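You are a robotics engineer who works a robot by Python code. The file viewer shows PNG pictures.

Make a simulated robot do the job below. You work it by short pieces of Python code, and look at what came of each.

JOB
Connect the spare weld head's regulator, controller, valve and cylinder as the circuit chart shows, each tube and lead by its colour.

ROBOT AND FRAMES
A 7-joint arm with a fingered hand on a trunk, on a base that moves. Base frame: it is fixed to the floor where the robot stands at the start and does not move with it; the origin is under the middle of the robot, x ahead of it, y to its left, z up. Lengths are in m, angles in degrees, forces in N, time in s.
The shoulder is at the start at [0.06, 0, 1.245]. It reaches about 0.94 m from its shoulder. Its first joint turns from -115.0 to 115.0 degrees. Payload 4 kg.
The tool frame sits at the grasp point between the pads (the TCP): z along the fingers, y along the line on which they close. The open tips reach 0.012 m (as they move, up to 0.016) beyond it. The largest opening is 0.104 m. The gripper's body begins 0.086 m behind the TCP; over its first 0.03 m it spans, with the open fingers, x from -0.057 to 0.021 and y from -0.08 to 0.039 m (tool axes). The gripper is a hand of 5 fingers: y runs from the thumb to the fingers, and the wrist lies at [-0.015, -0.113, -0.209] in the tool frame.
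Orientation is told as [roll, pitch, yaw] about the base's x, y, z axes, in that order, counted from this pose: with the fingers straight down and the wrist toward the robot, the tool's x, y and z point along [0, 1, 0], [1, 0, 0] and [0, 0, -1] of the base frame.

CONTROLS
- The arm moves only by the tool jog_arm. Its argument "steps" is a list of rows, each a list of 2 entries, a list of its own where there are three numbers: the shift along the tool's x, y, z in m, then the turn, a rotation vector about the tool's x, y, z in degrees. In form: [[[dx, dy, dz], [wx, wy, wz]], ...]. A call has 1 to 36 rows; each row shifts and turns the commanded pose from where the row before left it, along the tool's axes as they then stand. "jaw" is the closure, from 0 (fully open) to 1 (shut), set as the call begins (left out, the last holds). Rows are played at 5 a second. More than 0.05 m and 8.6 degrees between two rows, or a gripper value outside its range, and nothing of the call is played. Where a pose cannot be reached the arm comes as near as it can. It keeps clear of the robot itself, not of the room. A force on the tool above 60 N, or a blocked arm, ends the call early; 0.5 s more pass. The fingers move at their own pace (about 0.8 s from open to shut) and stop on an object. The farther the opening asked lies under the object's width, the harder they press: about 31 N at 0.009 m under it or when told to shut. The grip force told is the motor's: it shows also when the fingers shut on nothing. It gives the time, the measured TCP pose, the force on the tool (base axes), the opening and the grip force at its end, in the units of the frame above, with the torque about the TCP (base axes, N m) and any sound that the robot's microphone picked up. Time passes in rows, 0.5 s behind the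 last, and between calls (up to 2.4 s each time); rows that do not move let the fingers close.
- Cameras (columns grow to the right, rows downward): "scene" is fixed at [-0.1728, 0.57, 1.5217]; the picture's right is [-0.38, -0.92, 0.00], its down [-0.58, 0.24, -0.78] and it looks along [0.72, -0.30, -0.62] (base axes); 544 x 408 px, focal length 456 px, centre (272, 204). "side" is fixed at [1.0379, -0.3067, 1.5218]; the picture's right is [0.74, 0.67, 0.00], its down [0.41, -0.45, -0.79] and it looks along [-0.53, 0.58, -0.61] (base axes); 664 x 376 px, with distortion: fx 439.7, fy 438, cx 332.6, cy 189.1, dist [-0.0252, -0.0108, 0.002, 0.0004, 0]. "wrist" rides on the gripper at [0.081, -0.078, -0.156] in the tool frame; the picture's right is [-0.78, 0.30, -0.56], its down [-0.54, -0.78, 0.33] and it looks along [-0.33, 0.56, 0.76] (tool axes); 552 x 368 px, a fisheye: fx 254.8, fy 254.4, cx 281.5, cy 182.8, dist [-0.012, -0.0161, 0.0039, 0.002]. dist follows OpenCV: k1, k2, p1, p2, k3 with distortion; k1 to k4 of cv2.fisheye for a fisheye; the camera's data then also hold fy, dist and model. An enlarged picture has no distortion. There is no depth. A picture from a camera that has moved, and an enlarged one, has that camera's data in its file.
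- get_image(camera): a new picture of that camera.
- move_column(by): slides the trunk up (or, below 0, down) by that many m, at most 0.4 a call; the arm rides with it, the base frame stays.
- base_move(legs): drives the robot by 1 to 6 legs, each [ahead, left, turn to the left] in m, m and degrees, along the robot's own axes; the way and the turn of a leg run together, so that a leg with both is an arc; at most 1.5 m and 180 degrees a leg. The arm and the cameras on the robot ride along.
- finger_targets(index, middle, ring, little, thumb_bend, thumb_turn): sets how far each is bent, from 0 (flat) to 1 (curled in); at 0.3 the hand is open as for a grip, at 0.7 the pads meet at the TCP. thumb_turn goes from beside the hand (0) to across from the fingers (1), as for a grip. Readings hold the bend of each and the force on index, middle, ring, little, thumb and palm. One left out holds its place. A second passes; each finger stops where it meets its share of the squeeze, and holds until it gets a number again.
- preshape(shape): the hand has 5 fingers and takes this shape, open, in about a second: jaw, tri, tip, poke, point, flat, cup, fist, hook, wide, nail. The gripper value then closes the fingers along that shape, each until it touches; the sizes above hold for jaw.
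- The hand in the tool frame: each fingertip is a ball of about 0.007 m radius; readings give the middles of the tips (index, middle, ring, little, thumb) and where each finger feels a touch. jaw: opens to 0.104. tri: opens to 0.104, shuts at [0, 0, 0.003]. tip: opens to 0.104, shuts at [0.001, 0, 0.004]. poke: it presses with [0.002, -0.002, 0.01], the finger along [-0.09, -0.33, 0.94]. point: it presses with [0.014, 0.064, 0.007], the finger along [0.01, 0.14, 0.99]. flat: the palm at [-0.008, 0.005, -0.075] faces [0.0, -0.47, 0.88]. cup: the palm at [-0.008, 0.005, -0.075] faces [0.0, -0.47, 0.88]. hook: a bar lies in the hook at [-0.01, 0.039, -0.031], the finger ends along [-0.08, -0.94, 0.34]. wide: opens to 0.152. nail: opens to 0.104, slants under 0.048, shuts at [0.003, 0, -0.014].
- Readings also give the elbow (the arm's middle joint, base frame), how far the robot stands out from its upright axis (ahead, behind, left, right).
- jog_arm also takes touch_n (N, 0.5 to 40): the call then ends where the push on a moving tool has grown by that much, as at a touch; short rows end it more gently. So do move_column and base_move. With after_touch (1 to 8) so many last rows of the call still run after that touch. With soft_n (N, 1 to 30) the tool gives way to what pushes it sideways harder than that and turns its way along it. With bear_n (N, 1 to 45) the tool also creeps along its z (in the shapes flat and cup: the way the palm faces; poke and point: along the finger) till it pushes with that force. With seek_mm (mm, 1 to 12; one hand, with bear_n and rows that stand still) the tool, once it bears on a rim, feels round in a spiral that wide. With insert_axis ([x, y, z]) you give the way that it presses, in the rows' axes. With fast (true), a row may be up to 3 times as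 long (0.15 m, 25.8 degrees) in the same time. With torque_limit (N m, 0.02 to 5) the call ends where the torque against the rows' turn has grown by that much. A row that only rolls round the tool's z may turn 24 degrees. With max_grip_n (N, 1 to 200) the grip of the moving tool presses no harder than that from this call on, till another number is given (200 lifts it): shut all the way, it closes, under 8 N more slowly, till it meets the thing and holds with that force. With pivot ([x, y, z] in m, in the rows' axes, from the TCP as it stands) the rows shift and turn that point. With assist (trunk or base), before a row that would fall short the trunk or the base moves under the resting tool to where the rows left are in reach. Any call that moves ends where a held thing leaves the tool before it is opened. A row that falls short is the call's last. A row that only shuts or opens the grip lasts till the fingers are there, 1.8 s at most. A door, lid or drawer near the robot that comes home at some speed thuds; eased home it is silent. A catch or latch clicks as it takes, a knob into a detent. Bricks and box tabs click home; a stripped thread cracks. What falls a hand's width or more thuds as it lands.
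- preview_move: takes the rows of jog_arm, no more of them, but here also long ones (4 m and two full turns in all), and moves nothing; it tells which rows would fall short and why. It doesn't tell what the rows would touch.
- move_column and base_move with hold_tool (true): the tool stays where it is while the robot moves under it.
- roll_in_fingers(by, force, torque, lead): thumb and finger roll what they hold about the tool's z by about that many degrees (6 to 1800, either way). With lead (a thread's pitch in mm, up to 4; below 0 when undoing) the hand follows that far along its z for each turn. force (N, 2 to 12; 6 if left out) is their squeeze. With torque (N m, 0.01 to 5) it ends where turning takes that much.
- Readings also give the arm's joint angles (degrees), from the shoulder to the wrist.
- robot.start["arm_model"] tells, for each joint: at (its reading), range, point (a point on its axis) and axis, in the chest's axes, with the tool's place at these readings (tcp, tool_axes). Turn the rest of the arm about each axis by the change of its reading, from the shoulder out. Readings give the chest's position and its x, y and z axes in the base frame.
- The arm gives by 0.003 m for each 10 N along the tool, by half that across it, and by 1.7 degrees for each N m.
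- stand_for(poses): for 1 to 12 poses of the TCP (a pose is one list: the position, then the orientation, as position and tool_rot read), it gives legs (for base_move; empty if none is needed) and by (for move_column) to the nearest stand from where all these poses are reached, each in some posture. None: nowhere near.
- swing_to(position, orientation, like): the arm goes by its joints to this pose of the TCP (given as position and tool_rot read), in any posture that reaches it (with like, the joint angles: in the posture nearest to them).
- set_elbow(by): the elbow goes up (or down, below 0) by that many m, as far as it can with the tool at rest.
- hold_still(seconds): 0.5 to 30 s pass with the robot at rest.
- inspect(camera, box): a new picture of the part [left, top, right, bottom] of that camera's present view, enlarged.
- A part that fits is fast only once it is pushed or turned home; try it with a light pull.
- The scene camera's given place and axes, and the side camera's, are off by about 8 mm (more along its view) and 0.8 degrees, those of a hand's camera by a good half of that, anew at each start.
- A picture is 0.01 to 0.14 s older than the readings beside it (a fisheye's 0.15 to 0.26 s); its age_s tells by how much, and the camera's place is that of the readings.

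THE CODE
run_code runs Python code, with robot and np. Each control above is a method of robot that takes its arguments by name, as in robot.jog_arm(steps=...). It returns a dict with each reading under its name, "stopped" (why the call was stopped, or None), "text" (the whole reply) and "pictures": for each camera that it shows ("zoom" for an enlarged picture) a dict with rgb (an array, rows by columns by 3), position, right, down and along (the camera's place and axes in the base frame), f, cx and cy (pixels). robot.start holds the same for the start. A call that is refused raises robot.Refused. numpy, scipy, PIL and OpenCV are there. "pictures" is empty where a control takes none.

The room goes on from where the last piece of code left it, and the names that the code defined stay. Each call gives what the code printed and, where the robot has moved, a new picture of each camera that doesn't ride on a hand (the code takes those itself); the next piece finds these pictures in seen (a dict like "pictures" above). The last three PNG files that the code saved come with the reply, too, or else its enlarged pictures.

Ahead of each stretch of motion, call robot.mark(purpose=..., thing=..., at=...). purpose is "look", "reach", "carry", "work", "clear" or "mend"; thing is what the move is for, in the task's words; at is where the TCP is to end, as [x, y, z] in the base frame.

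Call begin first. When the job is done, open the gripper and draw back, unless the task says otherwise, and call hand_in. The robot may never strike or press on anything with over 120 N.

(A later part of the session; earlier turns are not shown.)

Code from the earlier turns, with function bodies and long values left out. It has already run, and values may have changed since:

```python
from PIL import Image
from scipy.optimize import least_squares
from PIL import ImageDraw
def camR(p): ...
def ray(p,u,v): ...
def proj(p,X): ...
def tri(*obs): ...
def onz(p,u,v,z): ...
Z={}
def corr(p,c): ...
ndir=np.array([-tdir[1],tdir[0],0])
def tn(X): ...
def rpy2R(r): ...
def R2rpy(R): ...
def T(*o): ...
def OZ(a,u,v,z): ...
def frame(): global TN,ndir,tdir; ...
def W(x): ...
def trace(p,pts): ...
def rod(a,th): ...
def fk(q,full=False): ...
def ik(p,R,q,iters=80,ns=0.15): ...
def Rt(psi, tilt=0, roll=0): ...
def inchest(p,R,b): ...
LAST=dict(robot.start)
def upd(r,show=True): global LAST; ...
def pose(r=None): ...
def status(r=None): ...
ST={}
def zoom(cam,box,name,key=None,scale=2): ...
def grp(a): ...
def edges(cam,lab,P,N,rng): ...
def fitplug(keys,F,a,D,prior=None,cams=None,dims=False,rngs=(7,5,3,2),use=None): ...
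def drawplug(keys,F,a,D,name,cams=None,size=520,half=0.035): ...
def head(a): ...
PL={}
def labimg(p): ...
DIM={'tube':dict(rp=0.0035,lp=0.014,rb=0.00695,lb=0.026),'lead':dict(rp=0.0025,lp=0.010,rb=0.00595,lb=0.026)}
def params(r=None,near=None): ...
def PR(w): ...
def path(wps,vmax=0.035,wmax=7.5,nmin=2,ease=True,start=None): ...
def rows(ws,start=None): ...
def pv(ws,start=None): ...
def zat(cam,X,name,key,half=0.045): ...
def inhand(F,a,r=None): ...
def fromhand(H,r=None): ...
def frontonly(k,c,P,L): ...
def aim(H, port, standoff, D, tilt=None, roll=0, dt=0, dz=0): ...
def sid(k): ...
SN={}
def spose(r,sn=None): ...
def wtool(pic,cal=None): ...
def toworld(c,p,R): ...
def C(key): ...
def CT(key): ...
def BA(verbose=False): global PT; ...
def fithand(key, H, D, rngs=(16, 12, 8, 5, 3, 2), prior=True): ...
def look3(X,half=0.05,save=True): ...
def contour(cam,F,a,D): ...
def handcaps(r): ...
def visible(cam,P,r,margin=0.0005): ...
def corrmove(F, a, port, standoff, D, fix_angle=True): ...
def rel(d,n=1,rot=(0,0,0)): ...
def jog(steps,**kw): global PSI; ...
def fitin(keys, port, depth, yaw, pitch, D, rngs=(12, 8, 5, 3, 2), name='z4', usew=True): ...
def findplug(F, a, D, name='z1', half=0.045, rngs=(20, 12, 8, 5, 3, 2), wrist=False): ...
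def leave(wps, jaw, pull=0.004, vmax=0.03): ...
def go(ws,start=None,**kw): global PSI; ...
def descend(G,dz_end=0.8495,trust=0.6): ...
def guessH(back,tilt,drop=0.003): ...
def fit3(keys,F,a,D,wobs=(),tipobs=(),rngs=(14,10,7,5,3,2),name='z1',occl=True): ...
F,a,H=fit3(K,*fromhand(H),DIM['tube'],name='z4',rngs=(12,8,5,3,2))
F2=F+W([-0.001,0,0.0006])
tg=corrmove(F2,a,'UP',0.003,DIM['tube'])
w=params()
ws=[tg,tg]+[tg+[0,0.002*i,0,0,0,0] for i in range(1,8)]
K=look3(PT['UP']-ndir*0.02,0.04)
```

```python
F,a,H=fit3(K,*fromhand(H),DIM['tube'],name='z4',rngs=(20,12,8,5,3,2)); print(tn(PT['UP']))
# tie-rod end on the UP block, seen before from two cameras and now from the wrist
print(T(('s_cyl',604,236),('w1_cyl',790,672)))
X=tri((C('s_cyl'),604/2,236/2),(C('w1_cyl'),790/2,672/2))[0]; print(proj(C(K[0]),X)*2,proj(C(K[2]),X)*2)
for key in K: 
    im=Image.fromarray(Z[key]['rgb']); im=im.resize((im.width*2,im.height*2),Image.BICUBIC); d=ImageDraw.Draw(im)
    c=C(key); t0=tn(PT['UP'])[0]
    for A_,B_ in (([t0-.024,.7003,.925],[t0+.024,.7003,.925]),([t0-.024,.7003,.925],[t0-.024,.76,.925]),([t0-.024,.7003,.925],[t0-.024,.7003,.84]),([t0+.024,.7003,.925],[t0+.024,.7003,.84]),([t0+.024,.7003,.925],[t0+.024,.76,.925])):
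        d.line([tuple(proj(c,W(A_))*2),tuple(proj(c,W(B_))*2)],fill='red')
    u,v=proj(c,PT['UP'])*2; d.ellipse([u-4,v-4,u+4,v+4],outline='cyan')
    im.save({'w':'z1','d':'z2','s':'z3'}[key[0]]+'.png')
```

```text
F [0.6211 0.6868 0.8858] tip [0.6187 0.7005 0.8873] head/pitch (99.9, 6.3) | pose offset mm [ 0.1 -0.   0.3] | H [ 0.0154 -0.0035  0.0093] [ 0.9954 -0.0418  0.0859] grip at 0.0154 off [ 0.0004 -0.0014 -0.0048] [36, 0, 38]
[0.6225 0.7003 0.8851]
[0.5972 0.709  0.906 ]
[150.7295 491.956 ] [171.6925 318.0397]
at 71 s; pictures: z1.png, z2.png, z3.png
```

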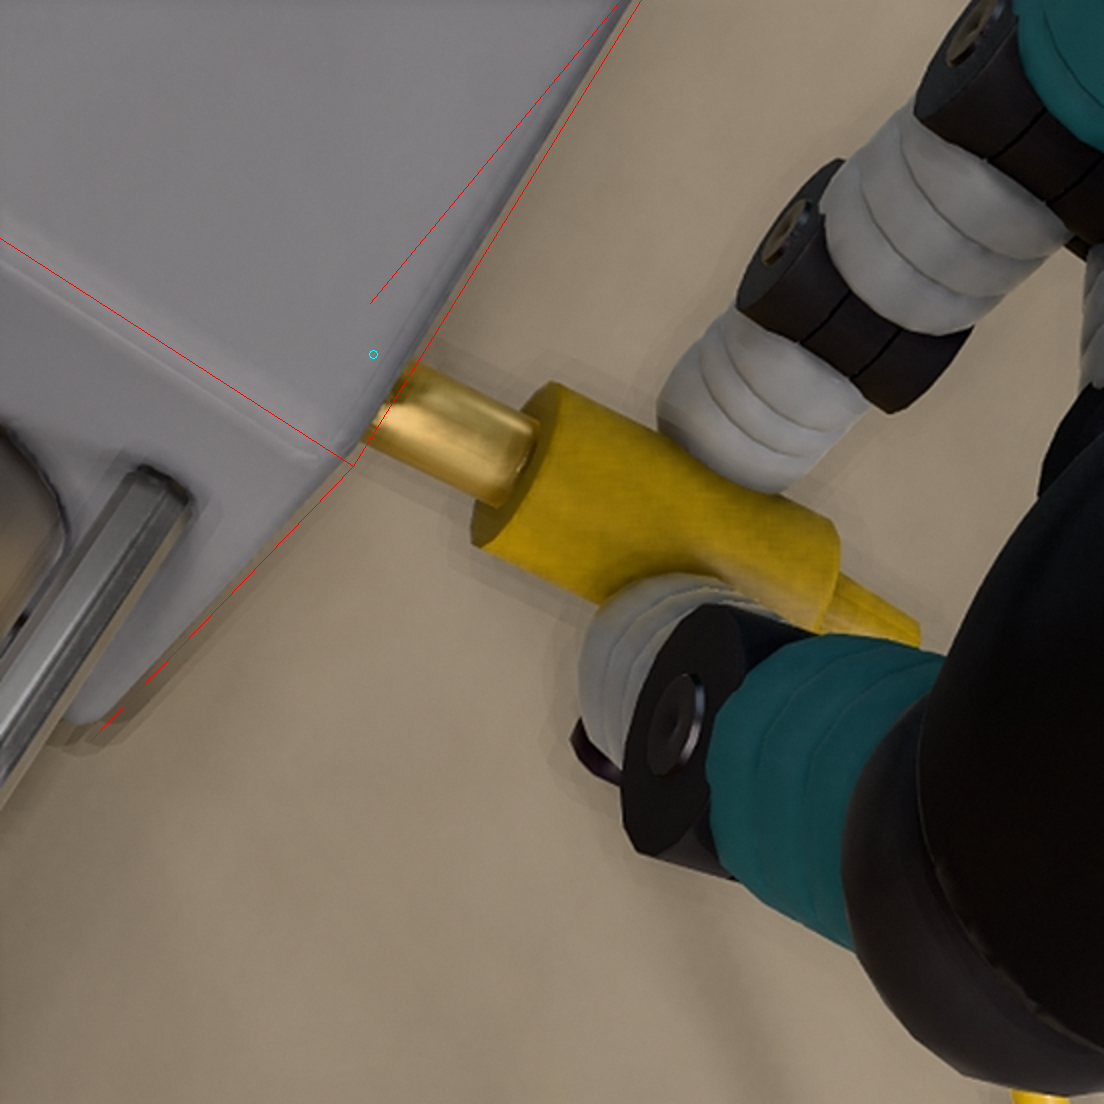

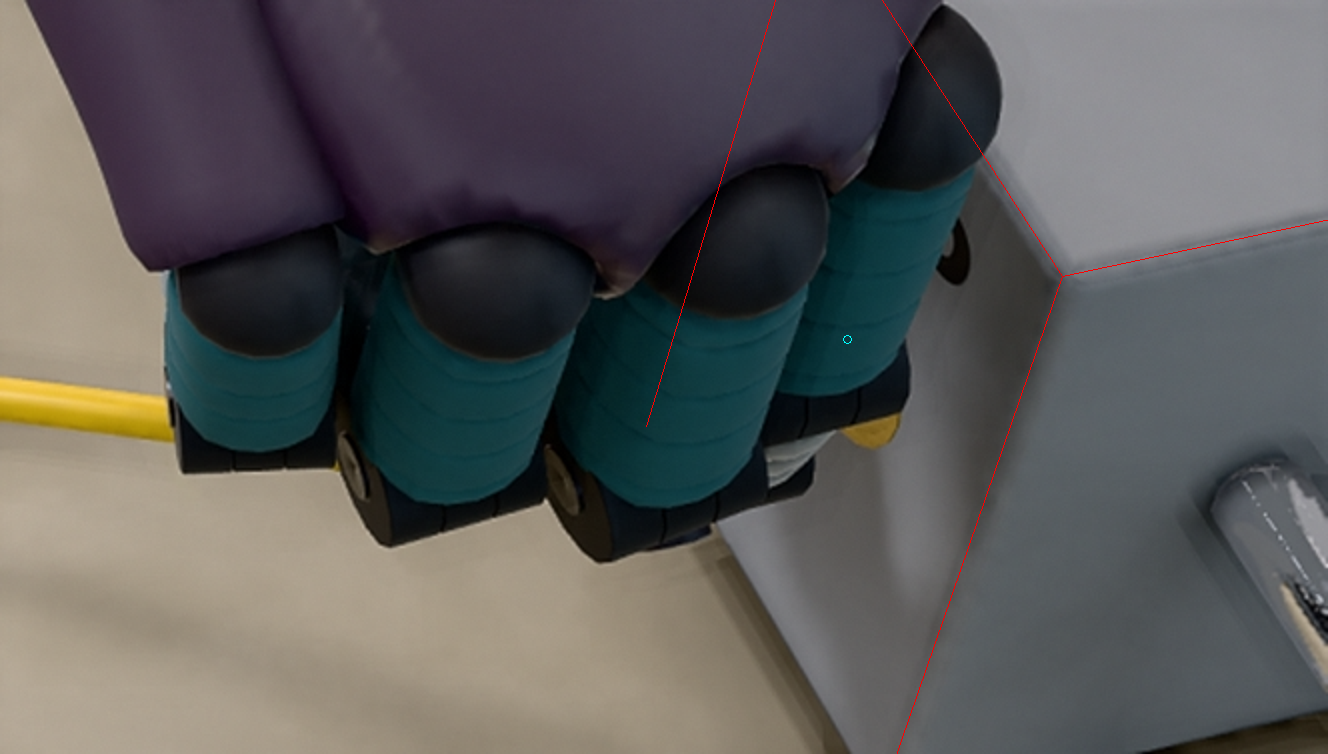

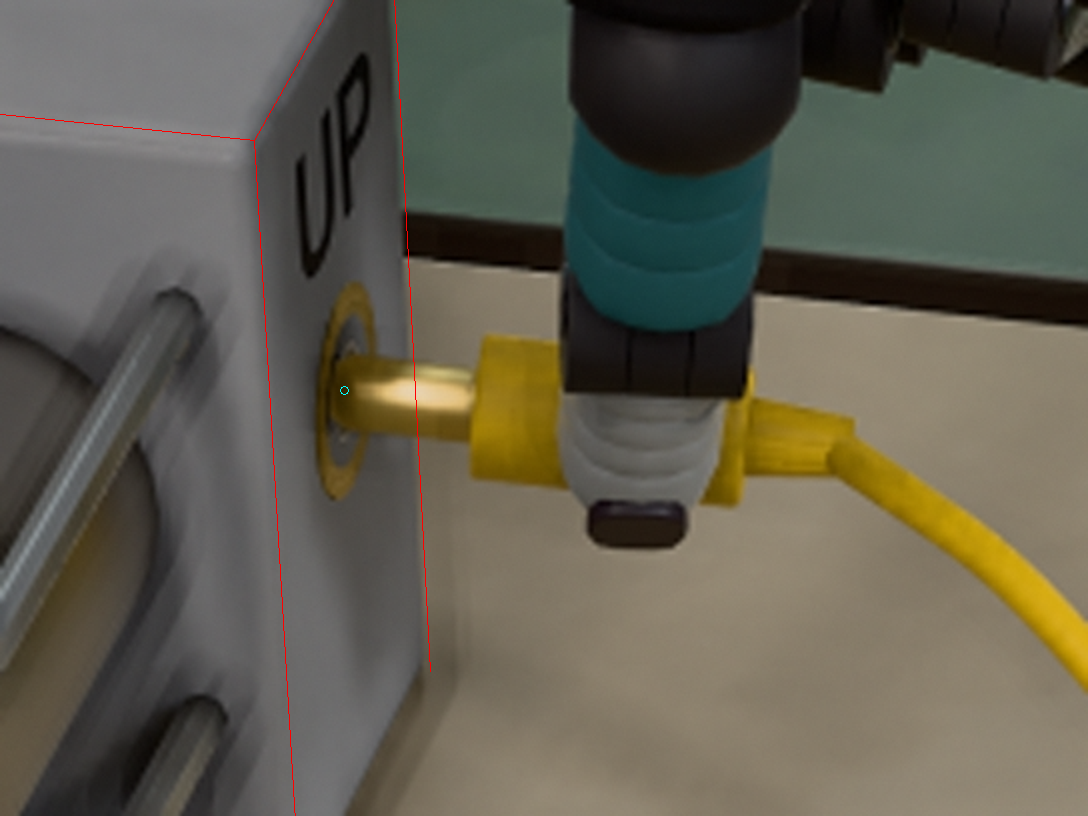

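```python
robot.mark(purpose='mend',thing='yellow plug at cylinder UP: aim again',at=W([0.625,0.668,0.893]).round(3).tolist())
F2=F+W([0.0004,0,-0.0003])
tg=corrmove(F2,a,'UP',0.002,DIM['tube']); w=params(); tg[1]-=0.0012; print(tg-w)
r=go(np.array([w+[0,-0.003,0,0,0,0],w+(tg-w)*[.6,1,.6,.6,.6,.6],tg]),max_grip_n=6)
K=look3(PT['UP']-ndir*0.02,0.04)
F,a,H=fit3(K,*fromhand(H),DIM['tube'],name='z4',rngs=(16,12,8,5,3,2))
```

```text
[-0.0018 -0.0036  0.0014 -9.8235 -6.2726  0.2756]
t=71.7 stopped None | tcp(t,n,z) [0.6244 0.6669 0.8934] xhead 87.7 zaxis [-0.004  0.086 -0.996] | F(tn) [ 0.6 -0.3 -0.1] gap 0.0065 grip 3.3 ff [2.7, 0.0, 0.0, 0.0, 3.1, 0.0] | q [-1.6, 77.8, -4.9, 33.0, -33.0, 52.4, 82.0] chest z 1.1532 {}
    err mm/deg [-0.5  0.1  0.3  0.1 -0.   0.3] tips [0.0008, 0.0076, 0.0038] [0.0003, -0.0161, 0.0037] [[0.0011, 0.0028, 0.0061], None, None, None, [0.0009, -0.0098, 0.0052]]
F [0.6236 0.685  0.8861] tip [0.6252 0.6989 0.8862] head/pitch (83.6, 0.3) | pose offset mm [0.3 1.  1.1] | H [ 0.0162 -0.0016  0.0098] [0.9942 0.0723 0.0797] grip at 0.0163 off [ 0.0005 -0.0014 -0.0047] [27, 0, 34]
at 72 s; pictures: scene, side, z2.png, z3.png, z4.png
```

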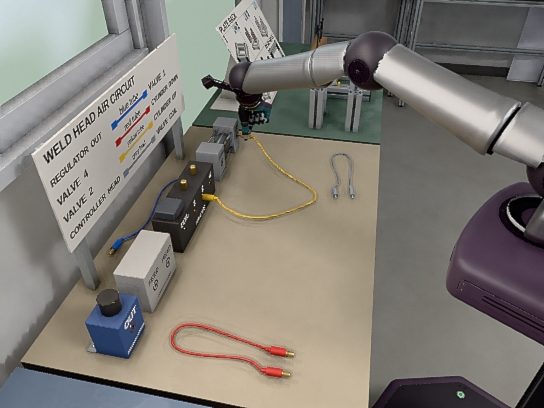

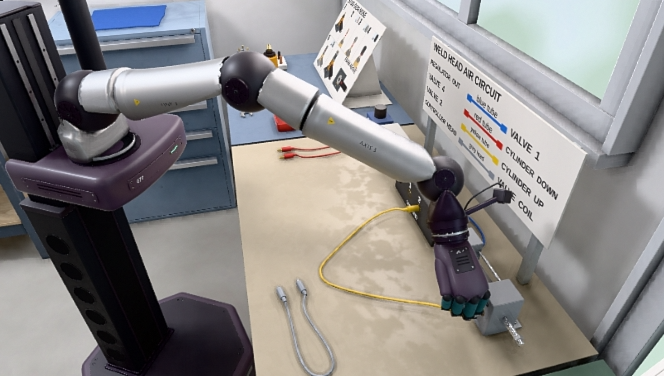

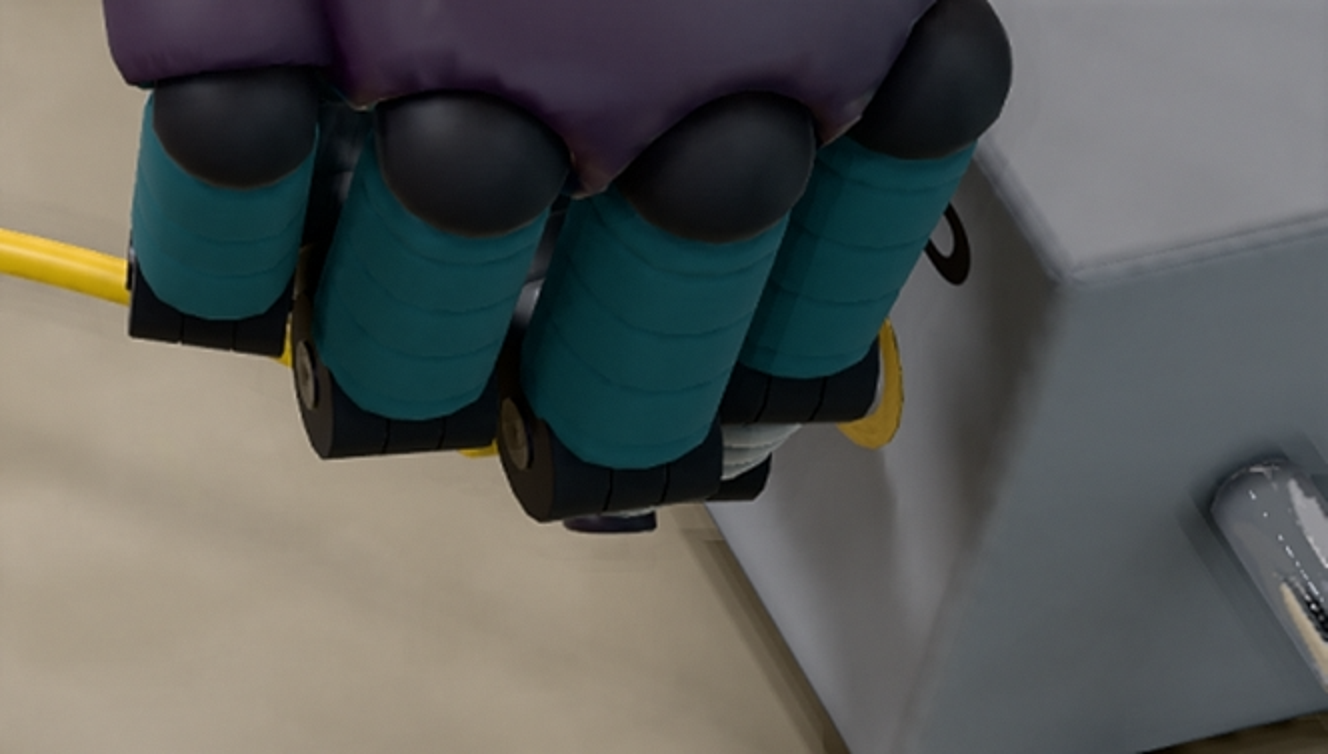

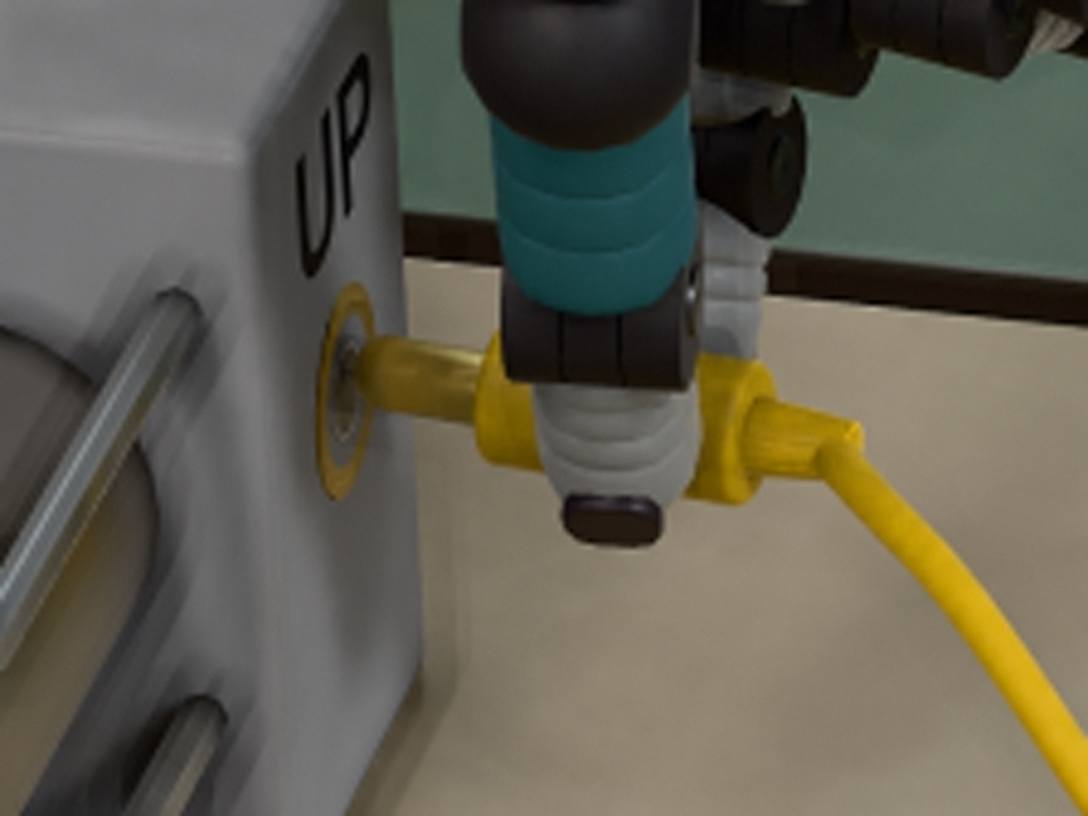

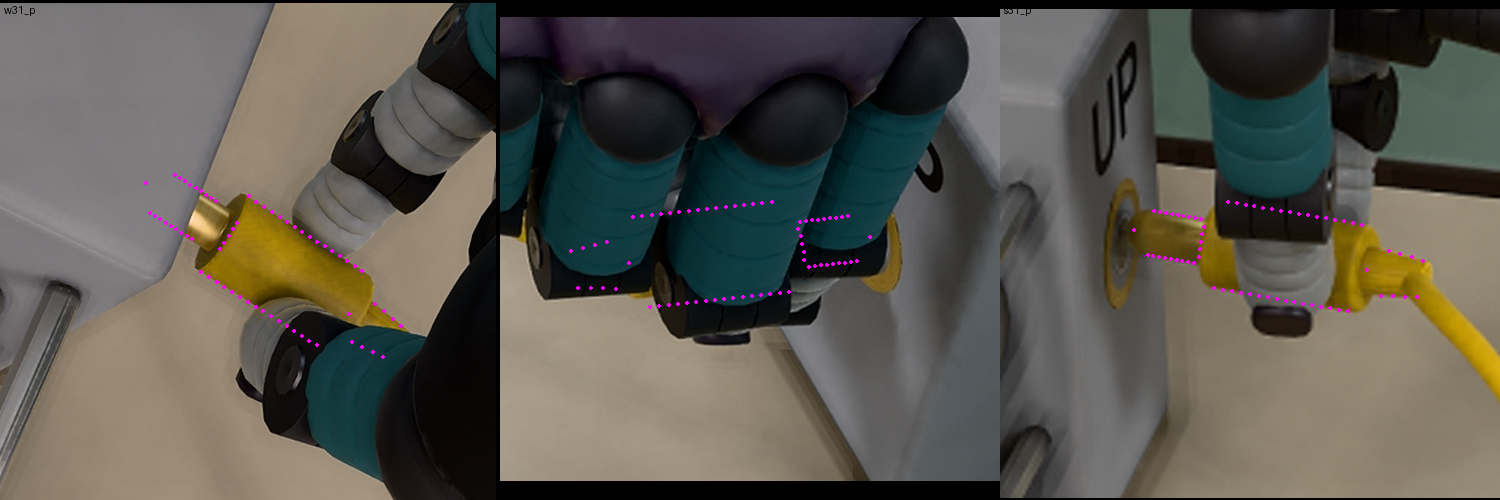

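```python
robot.mark(purpose='work',thing='yellow tube into cylinder UP',at=W([0.625,0.678,0.892]).round(3).tolist())
st_=[[-0.0027,0,-0.0011],[0,0,0],[0.0002,0.002,0],[0.0002,0.002,0],[0.0012,0.0015,0],[0.0012,0.0015,0],[0.0006,0.002,0],[0,0.002,0],[0,0.002,0]]
r=jog(sum([rel(d) for d in st_],[]),touch_n=3)
K=look3(PT['UP']-ndir*0.02,0.04)
```

```text
t=74.3 stopped stopped in row 9: the force on the tool changed by as much as was asked; the commanded pose now lies on the row's line, as far along as the tool got | tcp(t,n,z) [0.6243 0.6787 0.8933] xhead 87.7 zaxis [-0.     0.085 -0.996] | F(tn) [ 0.1 -0.4  1.7] gap 0.0076 grip 4.0 ff [1.9, 0.0, 0.1, 0.0, 1.6, 0.1] | q [-1.7, 81.0, -4.4, 26.6, -32.3, 55.3, 80.4] chest z 1.1532 {}
    tips [0.0023, 0.0036, 0.0031] [0.0003, -0.0118, 0.0032] ['touch: [[0.0028, 0.0013, 0.0069], -, -, -, [0.0006, -0.0081, 0.0086]]']
at 74 s; pictures: scene, side, z1.png, z2.png, z3.png
```

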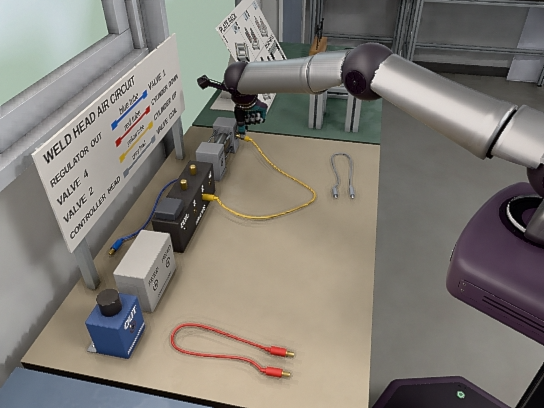

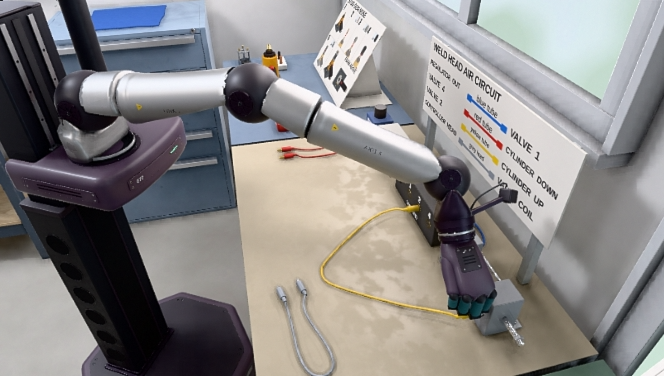

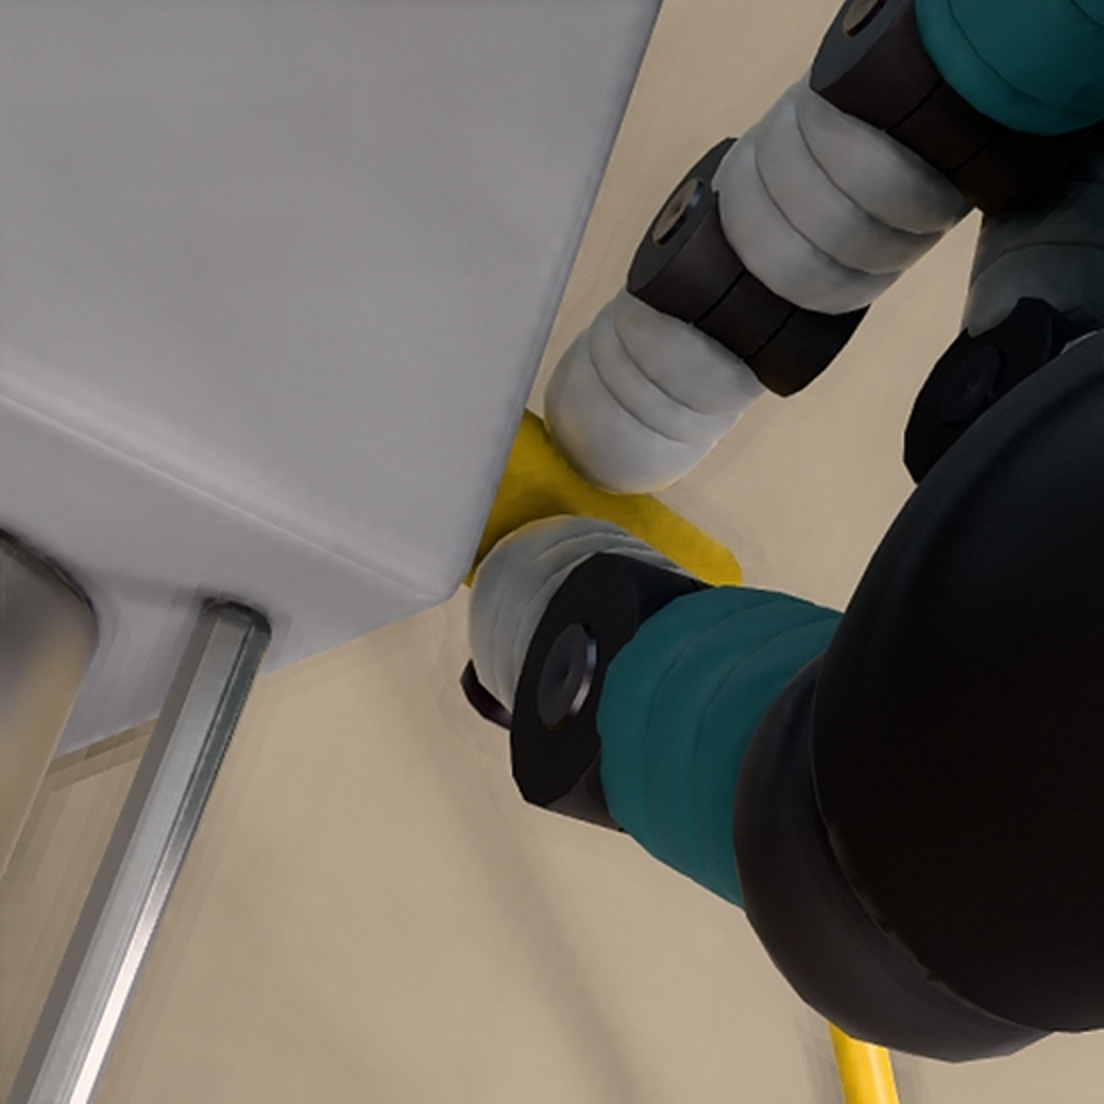

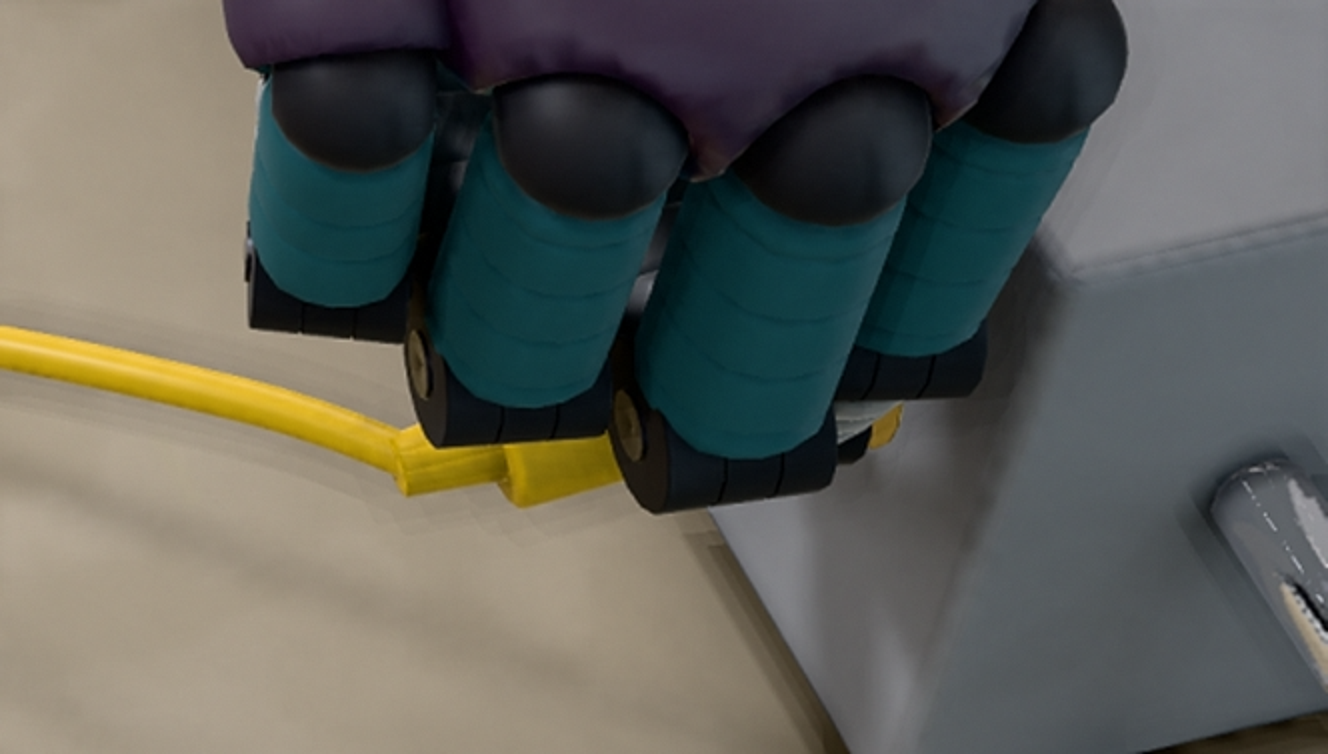

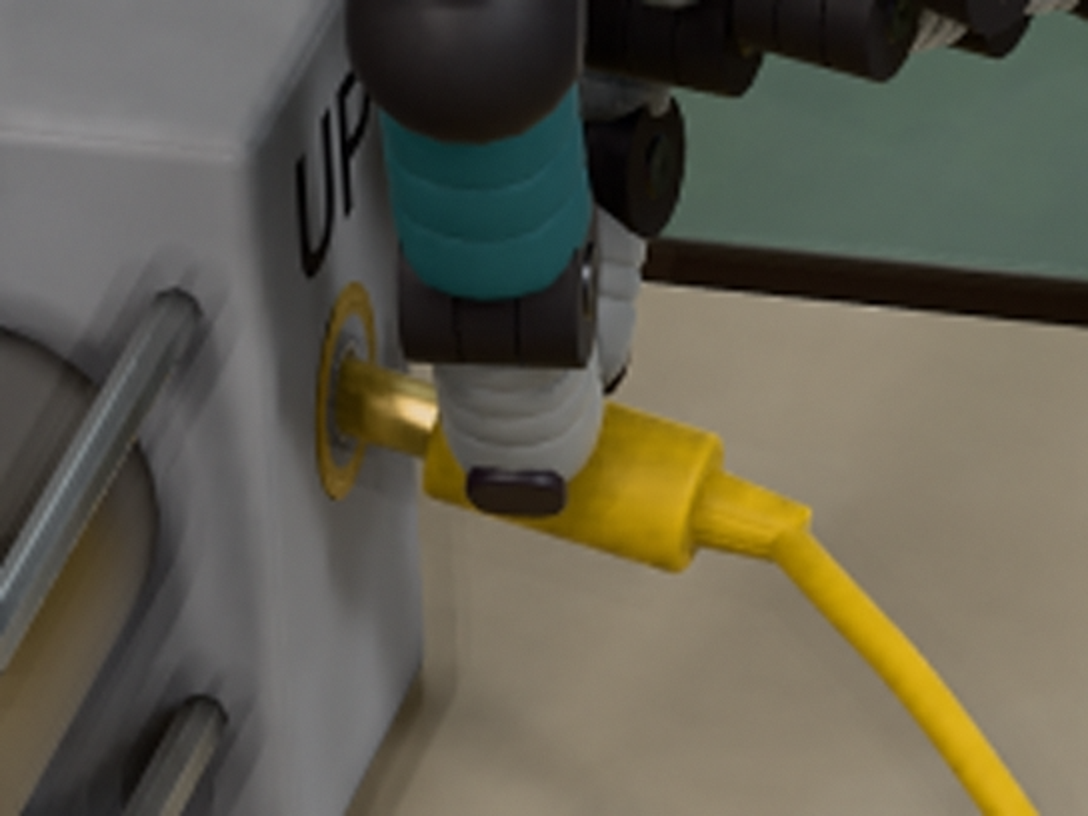

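```python
X,e=tri((C(K[1]),401/2,462/2),(C(K[2]),793/2,532/2)); v=PT['UP']+ndir*0.002-X; print(tn(X),e,head(v/np.linalg.norm(v)),0.050-np.linalg.norm(v)+0.002)
hh=head(v/np.linalg.norm(v))
x=fitin(K,'UP',0.052-np.linalg.norm(v),hh[0]-90,hh[1],DIM['tube'],rngs=(8,5,3,2))
```

```text
[0.6198 0.6553 0.8763] [0.0002, 0.0002] (86.7, 10.6) 0.004155641349511794
depth 2.6 mm yaw -2.0 pitch 11.6 mouth off [0.1 0.1] pose off [0.3 0.  0.1] [8, 0, 40]
at 74 s; pictures: z4.png
```

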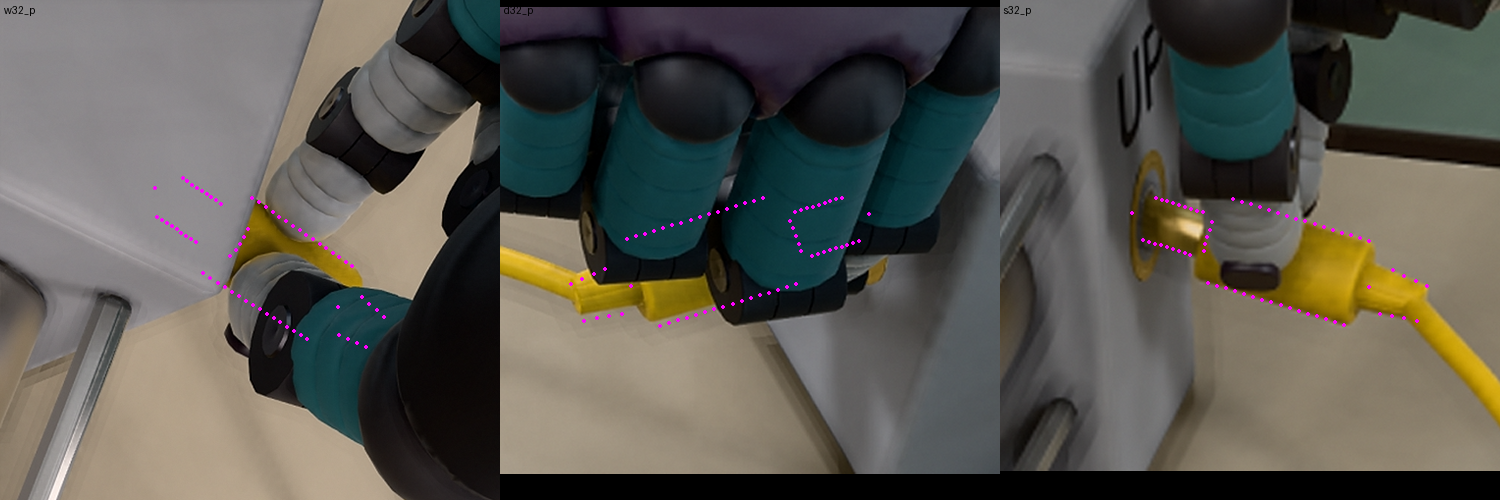

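```python
robot.mark(purpose='mend',thing='yellow plug at cylinder UP: new grip',at=W([0.621,0.671,0.882]).round(3).tolist())
w=params(); tg=np.array([0.6212,0.671,0.8825,89,11,0])
r=go(np.array([w+(tg-w)*[.3,.4,.3,.5,.5,.5],tg]),jaw=0.78,max_grip_n=200)
K=look3(PT['UP']-ndir*0.025,0.04)
```

```text
t=75.3 stopped None | tcp(t,n,z) [0.6208 0.6698 0.8814] xhead 88.9 zaxis [ 0.005  0.196 -0.981] | F(tn) [0.4 0.4 0.3] gap 0.0274 grip 0.1 ff [0.0, 0.0, 0.0, 0.0, 0.0, 0.0] | q [-2.1, 74.9, -6.8, 42.5, -33.8, 40.5, 88.6] chest z 1.1531 {}
    err mm/deg [-0.4 -1.2 -1.1 -0.1  0.3 -0.1] tips [-0.0001, 0.0211, 0.0036] [-0.0001, -0.0191, 0.0031]
at 75 s; pictures: scene, side, z1.png, z2.png, z3.png
```

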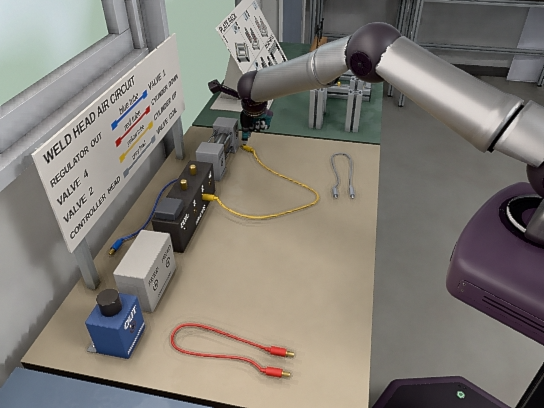

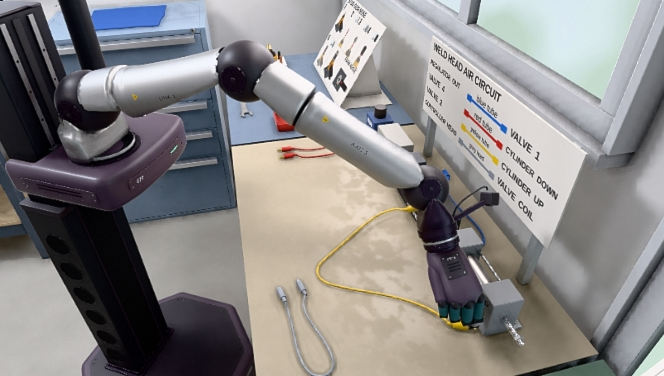

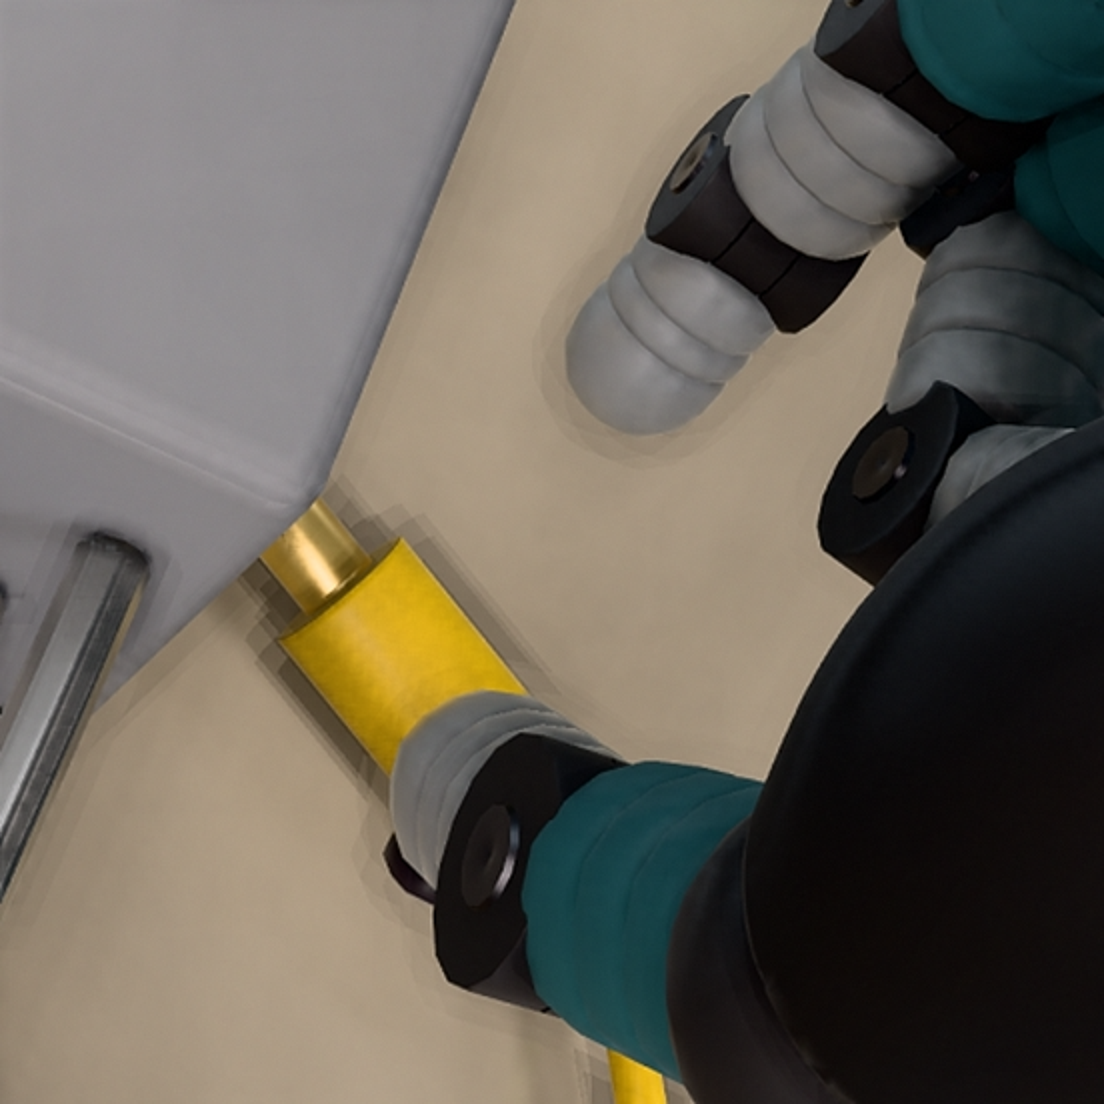

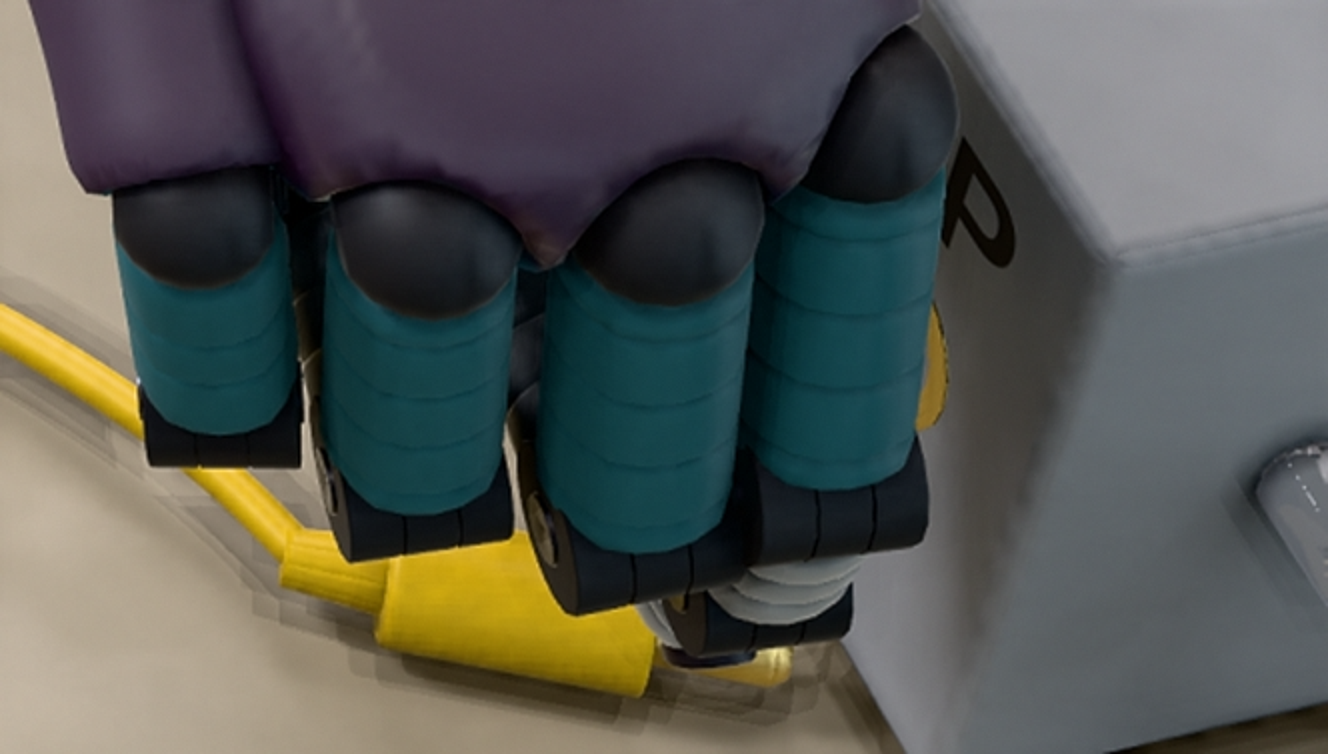

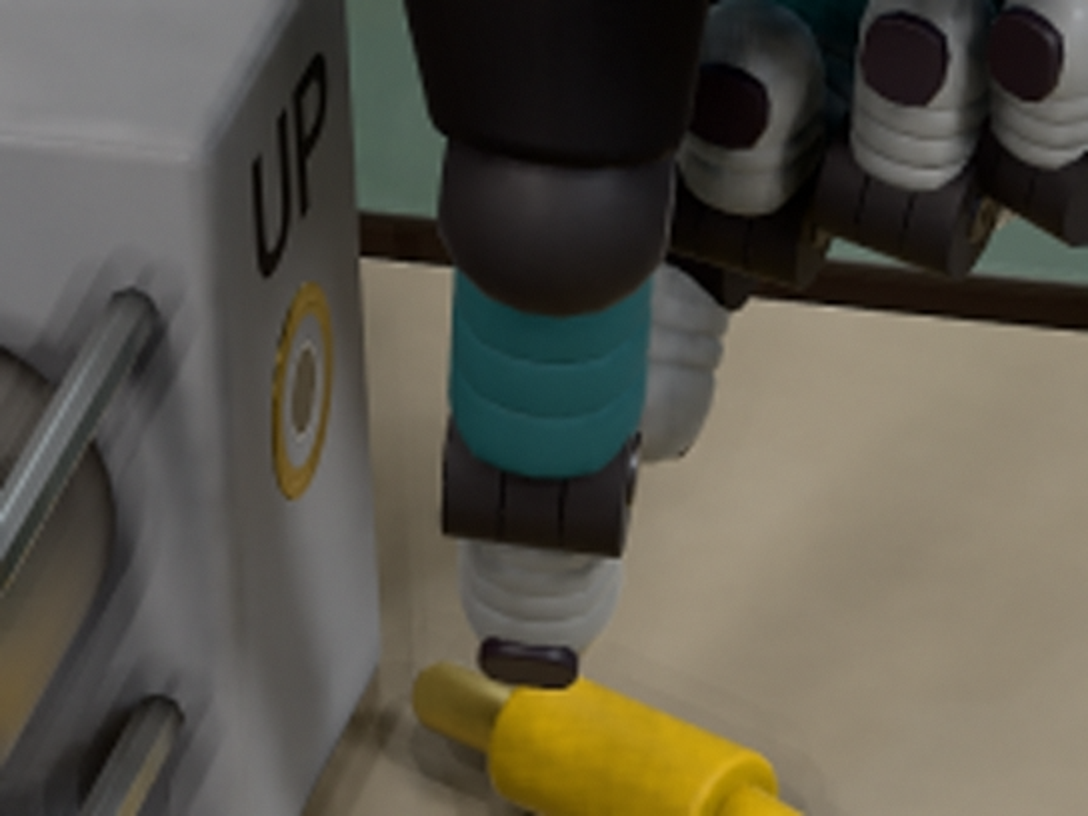

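```python
A_=onz(C(K[0]),341/2,590/2,0.847); B_=onz(C(K[0]),460/2,735/2,0.847); a=(A_-B_)/np.linalg.norm(A_-B_); print(tn(A_),head(a))
F,a=findplug(A_,a,DIM['tube'],wrist=True,rngs=(12,8,5,3,2),name='z1'); PL['yB']=(F,a)
robot.mark(purpose='mend',thing='yellow tube: pick the fallen plug up again',at=(F-a*0.017).round(3).tolist())
r=upd(robot.preshape(shape='nail')); print(r['fingertips'],r['bend'])
p,R=pose()
zat('side',p+[0,0,0.03],'z2',None,0.09); zat('wrist',p+[0,0,0.02],'z3',None,0.09)
```

```text
[0.6237 0.6806 0.847 ] (62.8, 0.0)
plug F [0.6221 0.6808 0.8506] (62.7, -0.3) res 0.01
t=76.4 stopped None | tcp(t,n,z) [0.6211 0.6695 0.8816] xhead 88.8 zaxis [ 0.006  0.194 -0.981] | F(tn) [ 1.2 -0.3 -0.1] gap 0.0988 grip 0.0 ff [0.0, 0.1, 0.0, 0.0, 0.0, 0.0] | q [-2.1, 74.9, -6.8, 42.5, -33.8, 40.6, 88.6] chest z 1.1531 {}
[[0.0002, 0.0581, 0.0014], [-0.0082, -0.0038, -0.0462], [-0.0258, -0.0075, -0.0561], [-0.0358, -0.0078, -0.0625], [0.0007, -0.0594, 0.0021]] [0.3, 0.93, 0.95, 0.96, 0.33, 0.98]
at 76 s; pictures: scene, side, z1.png, z2.png, z3.png
```

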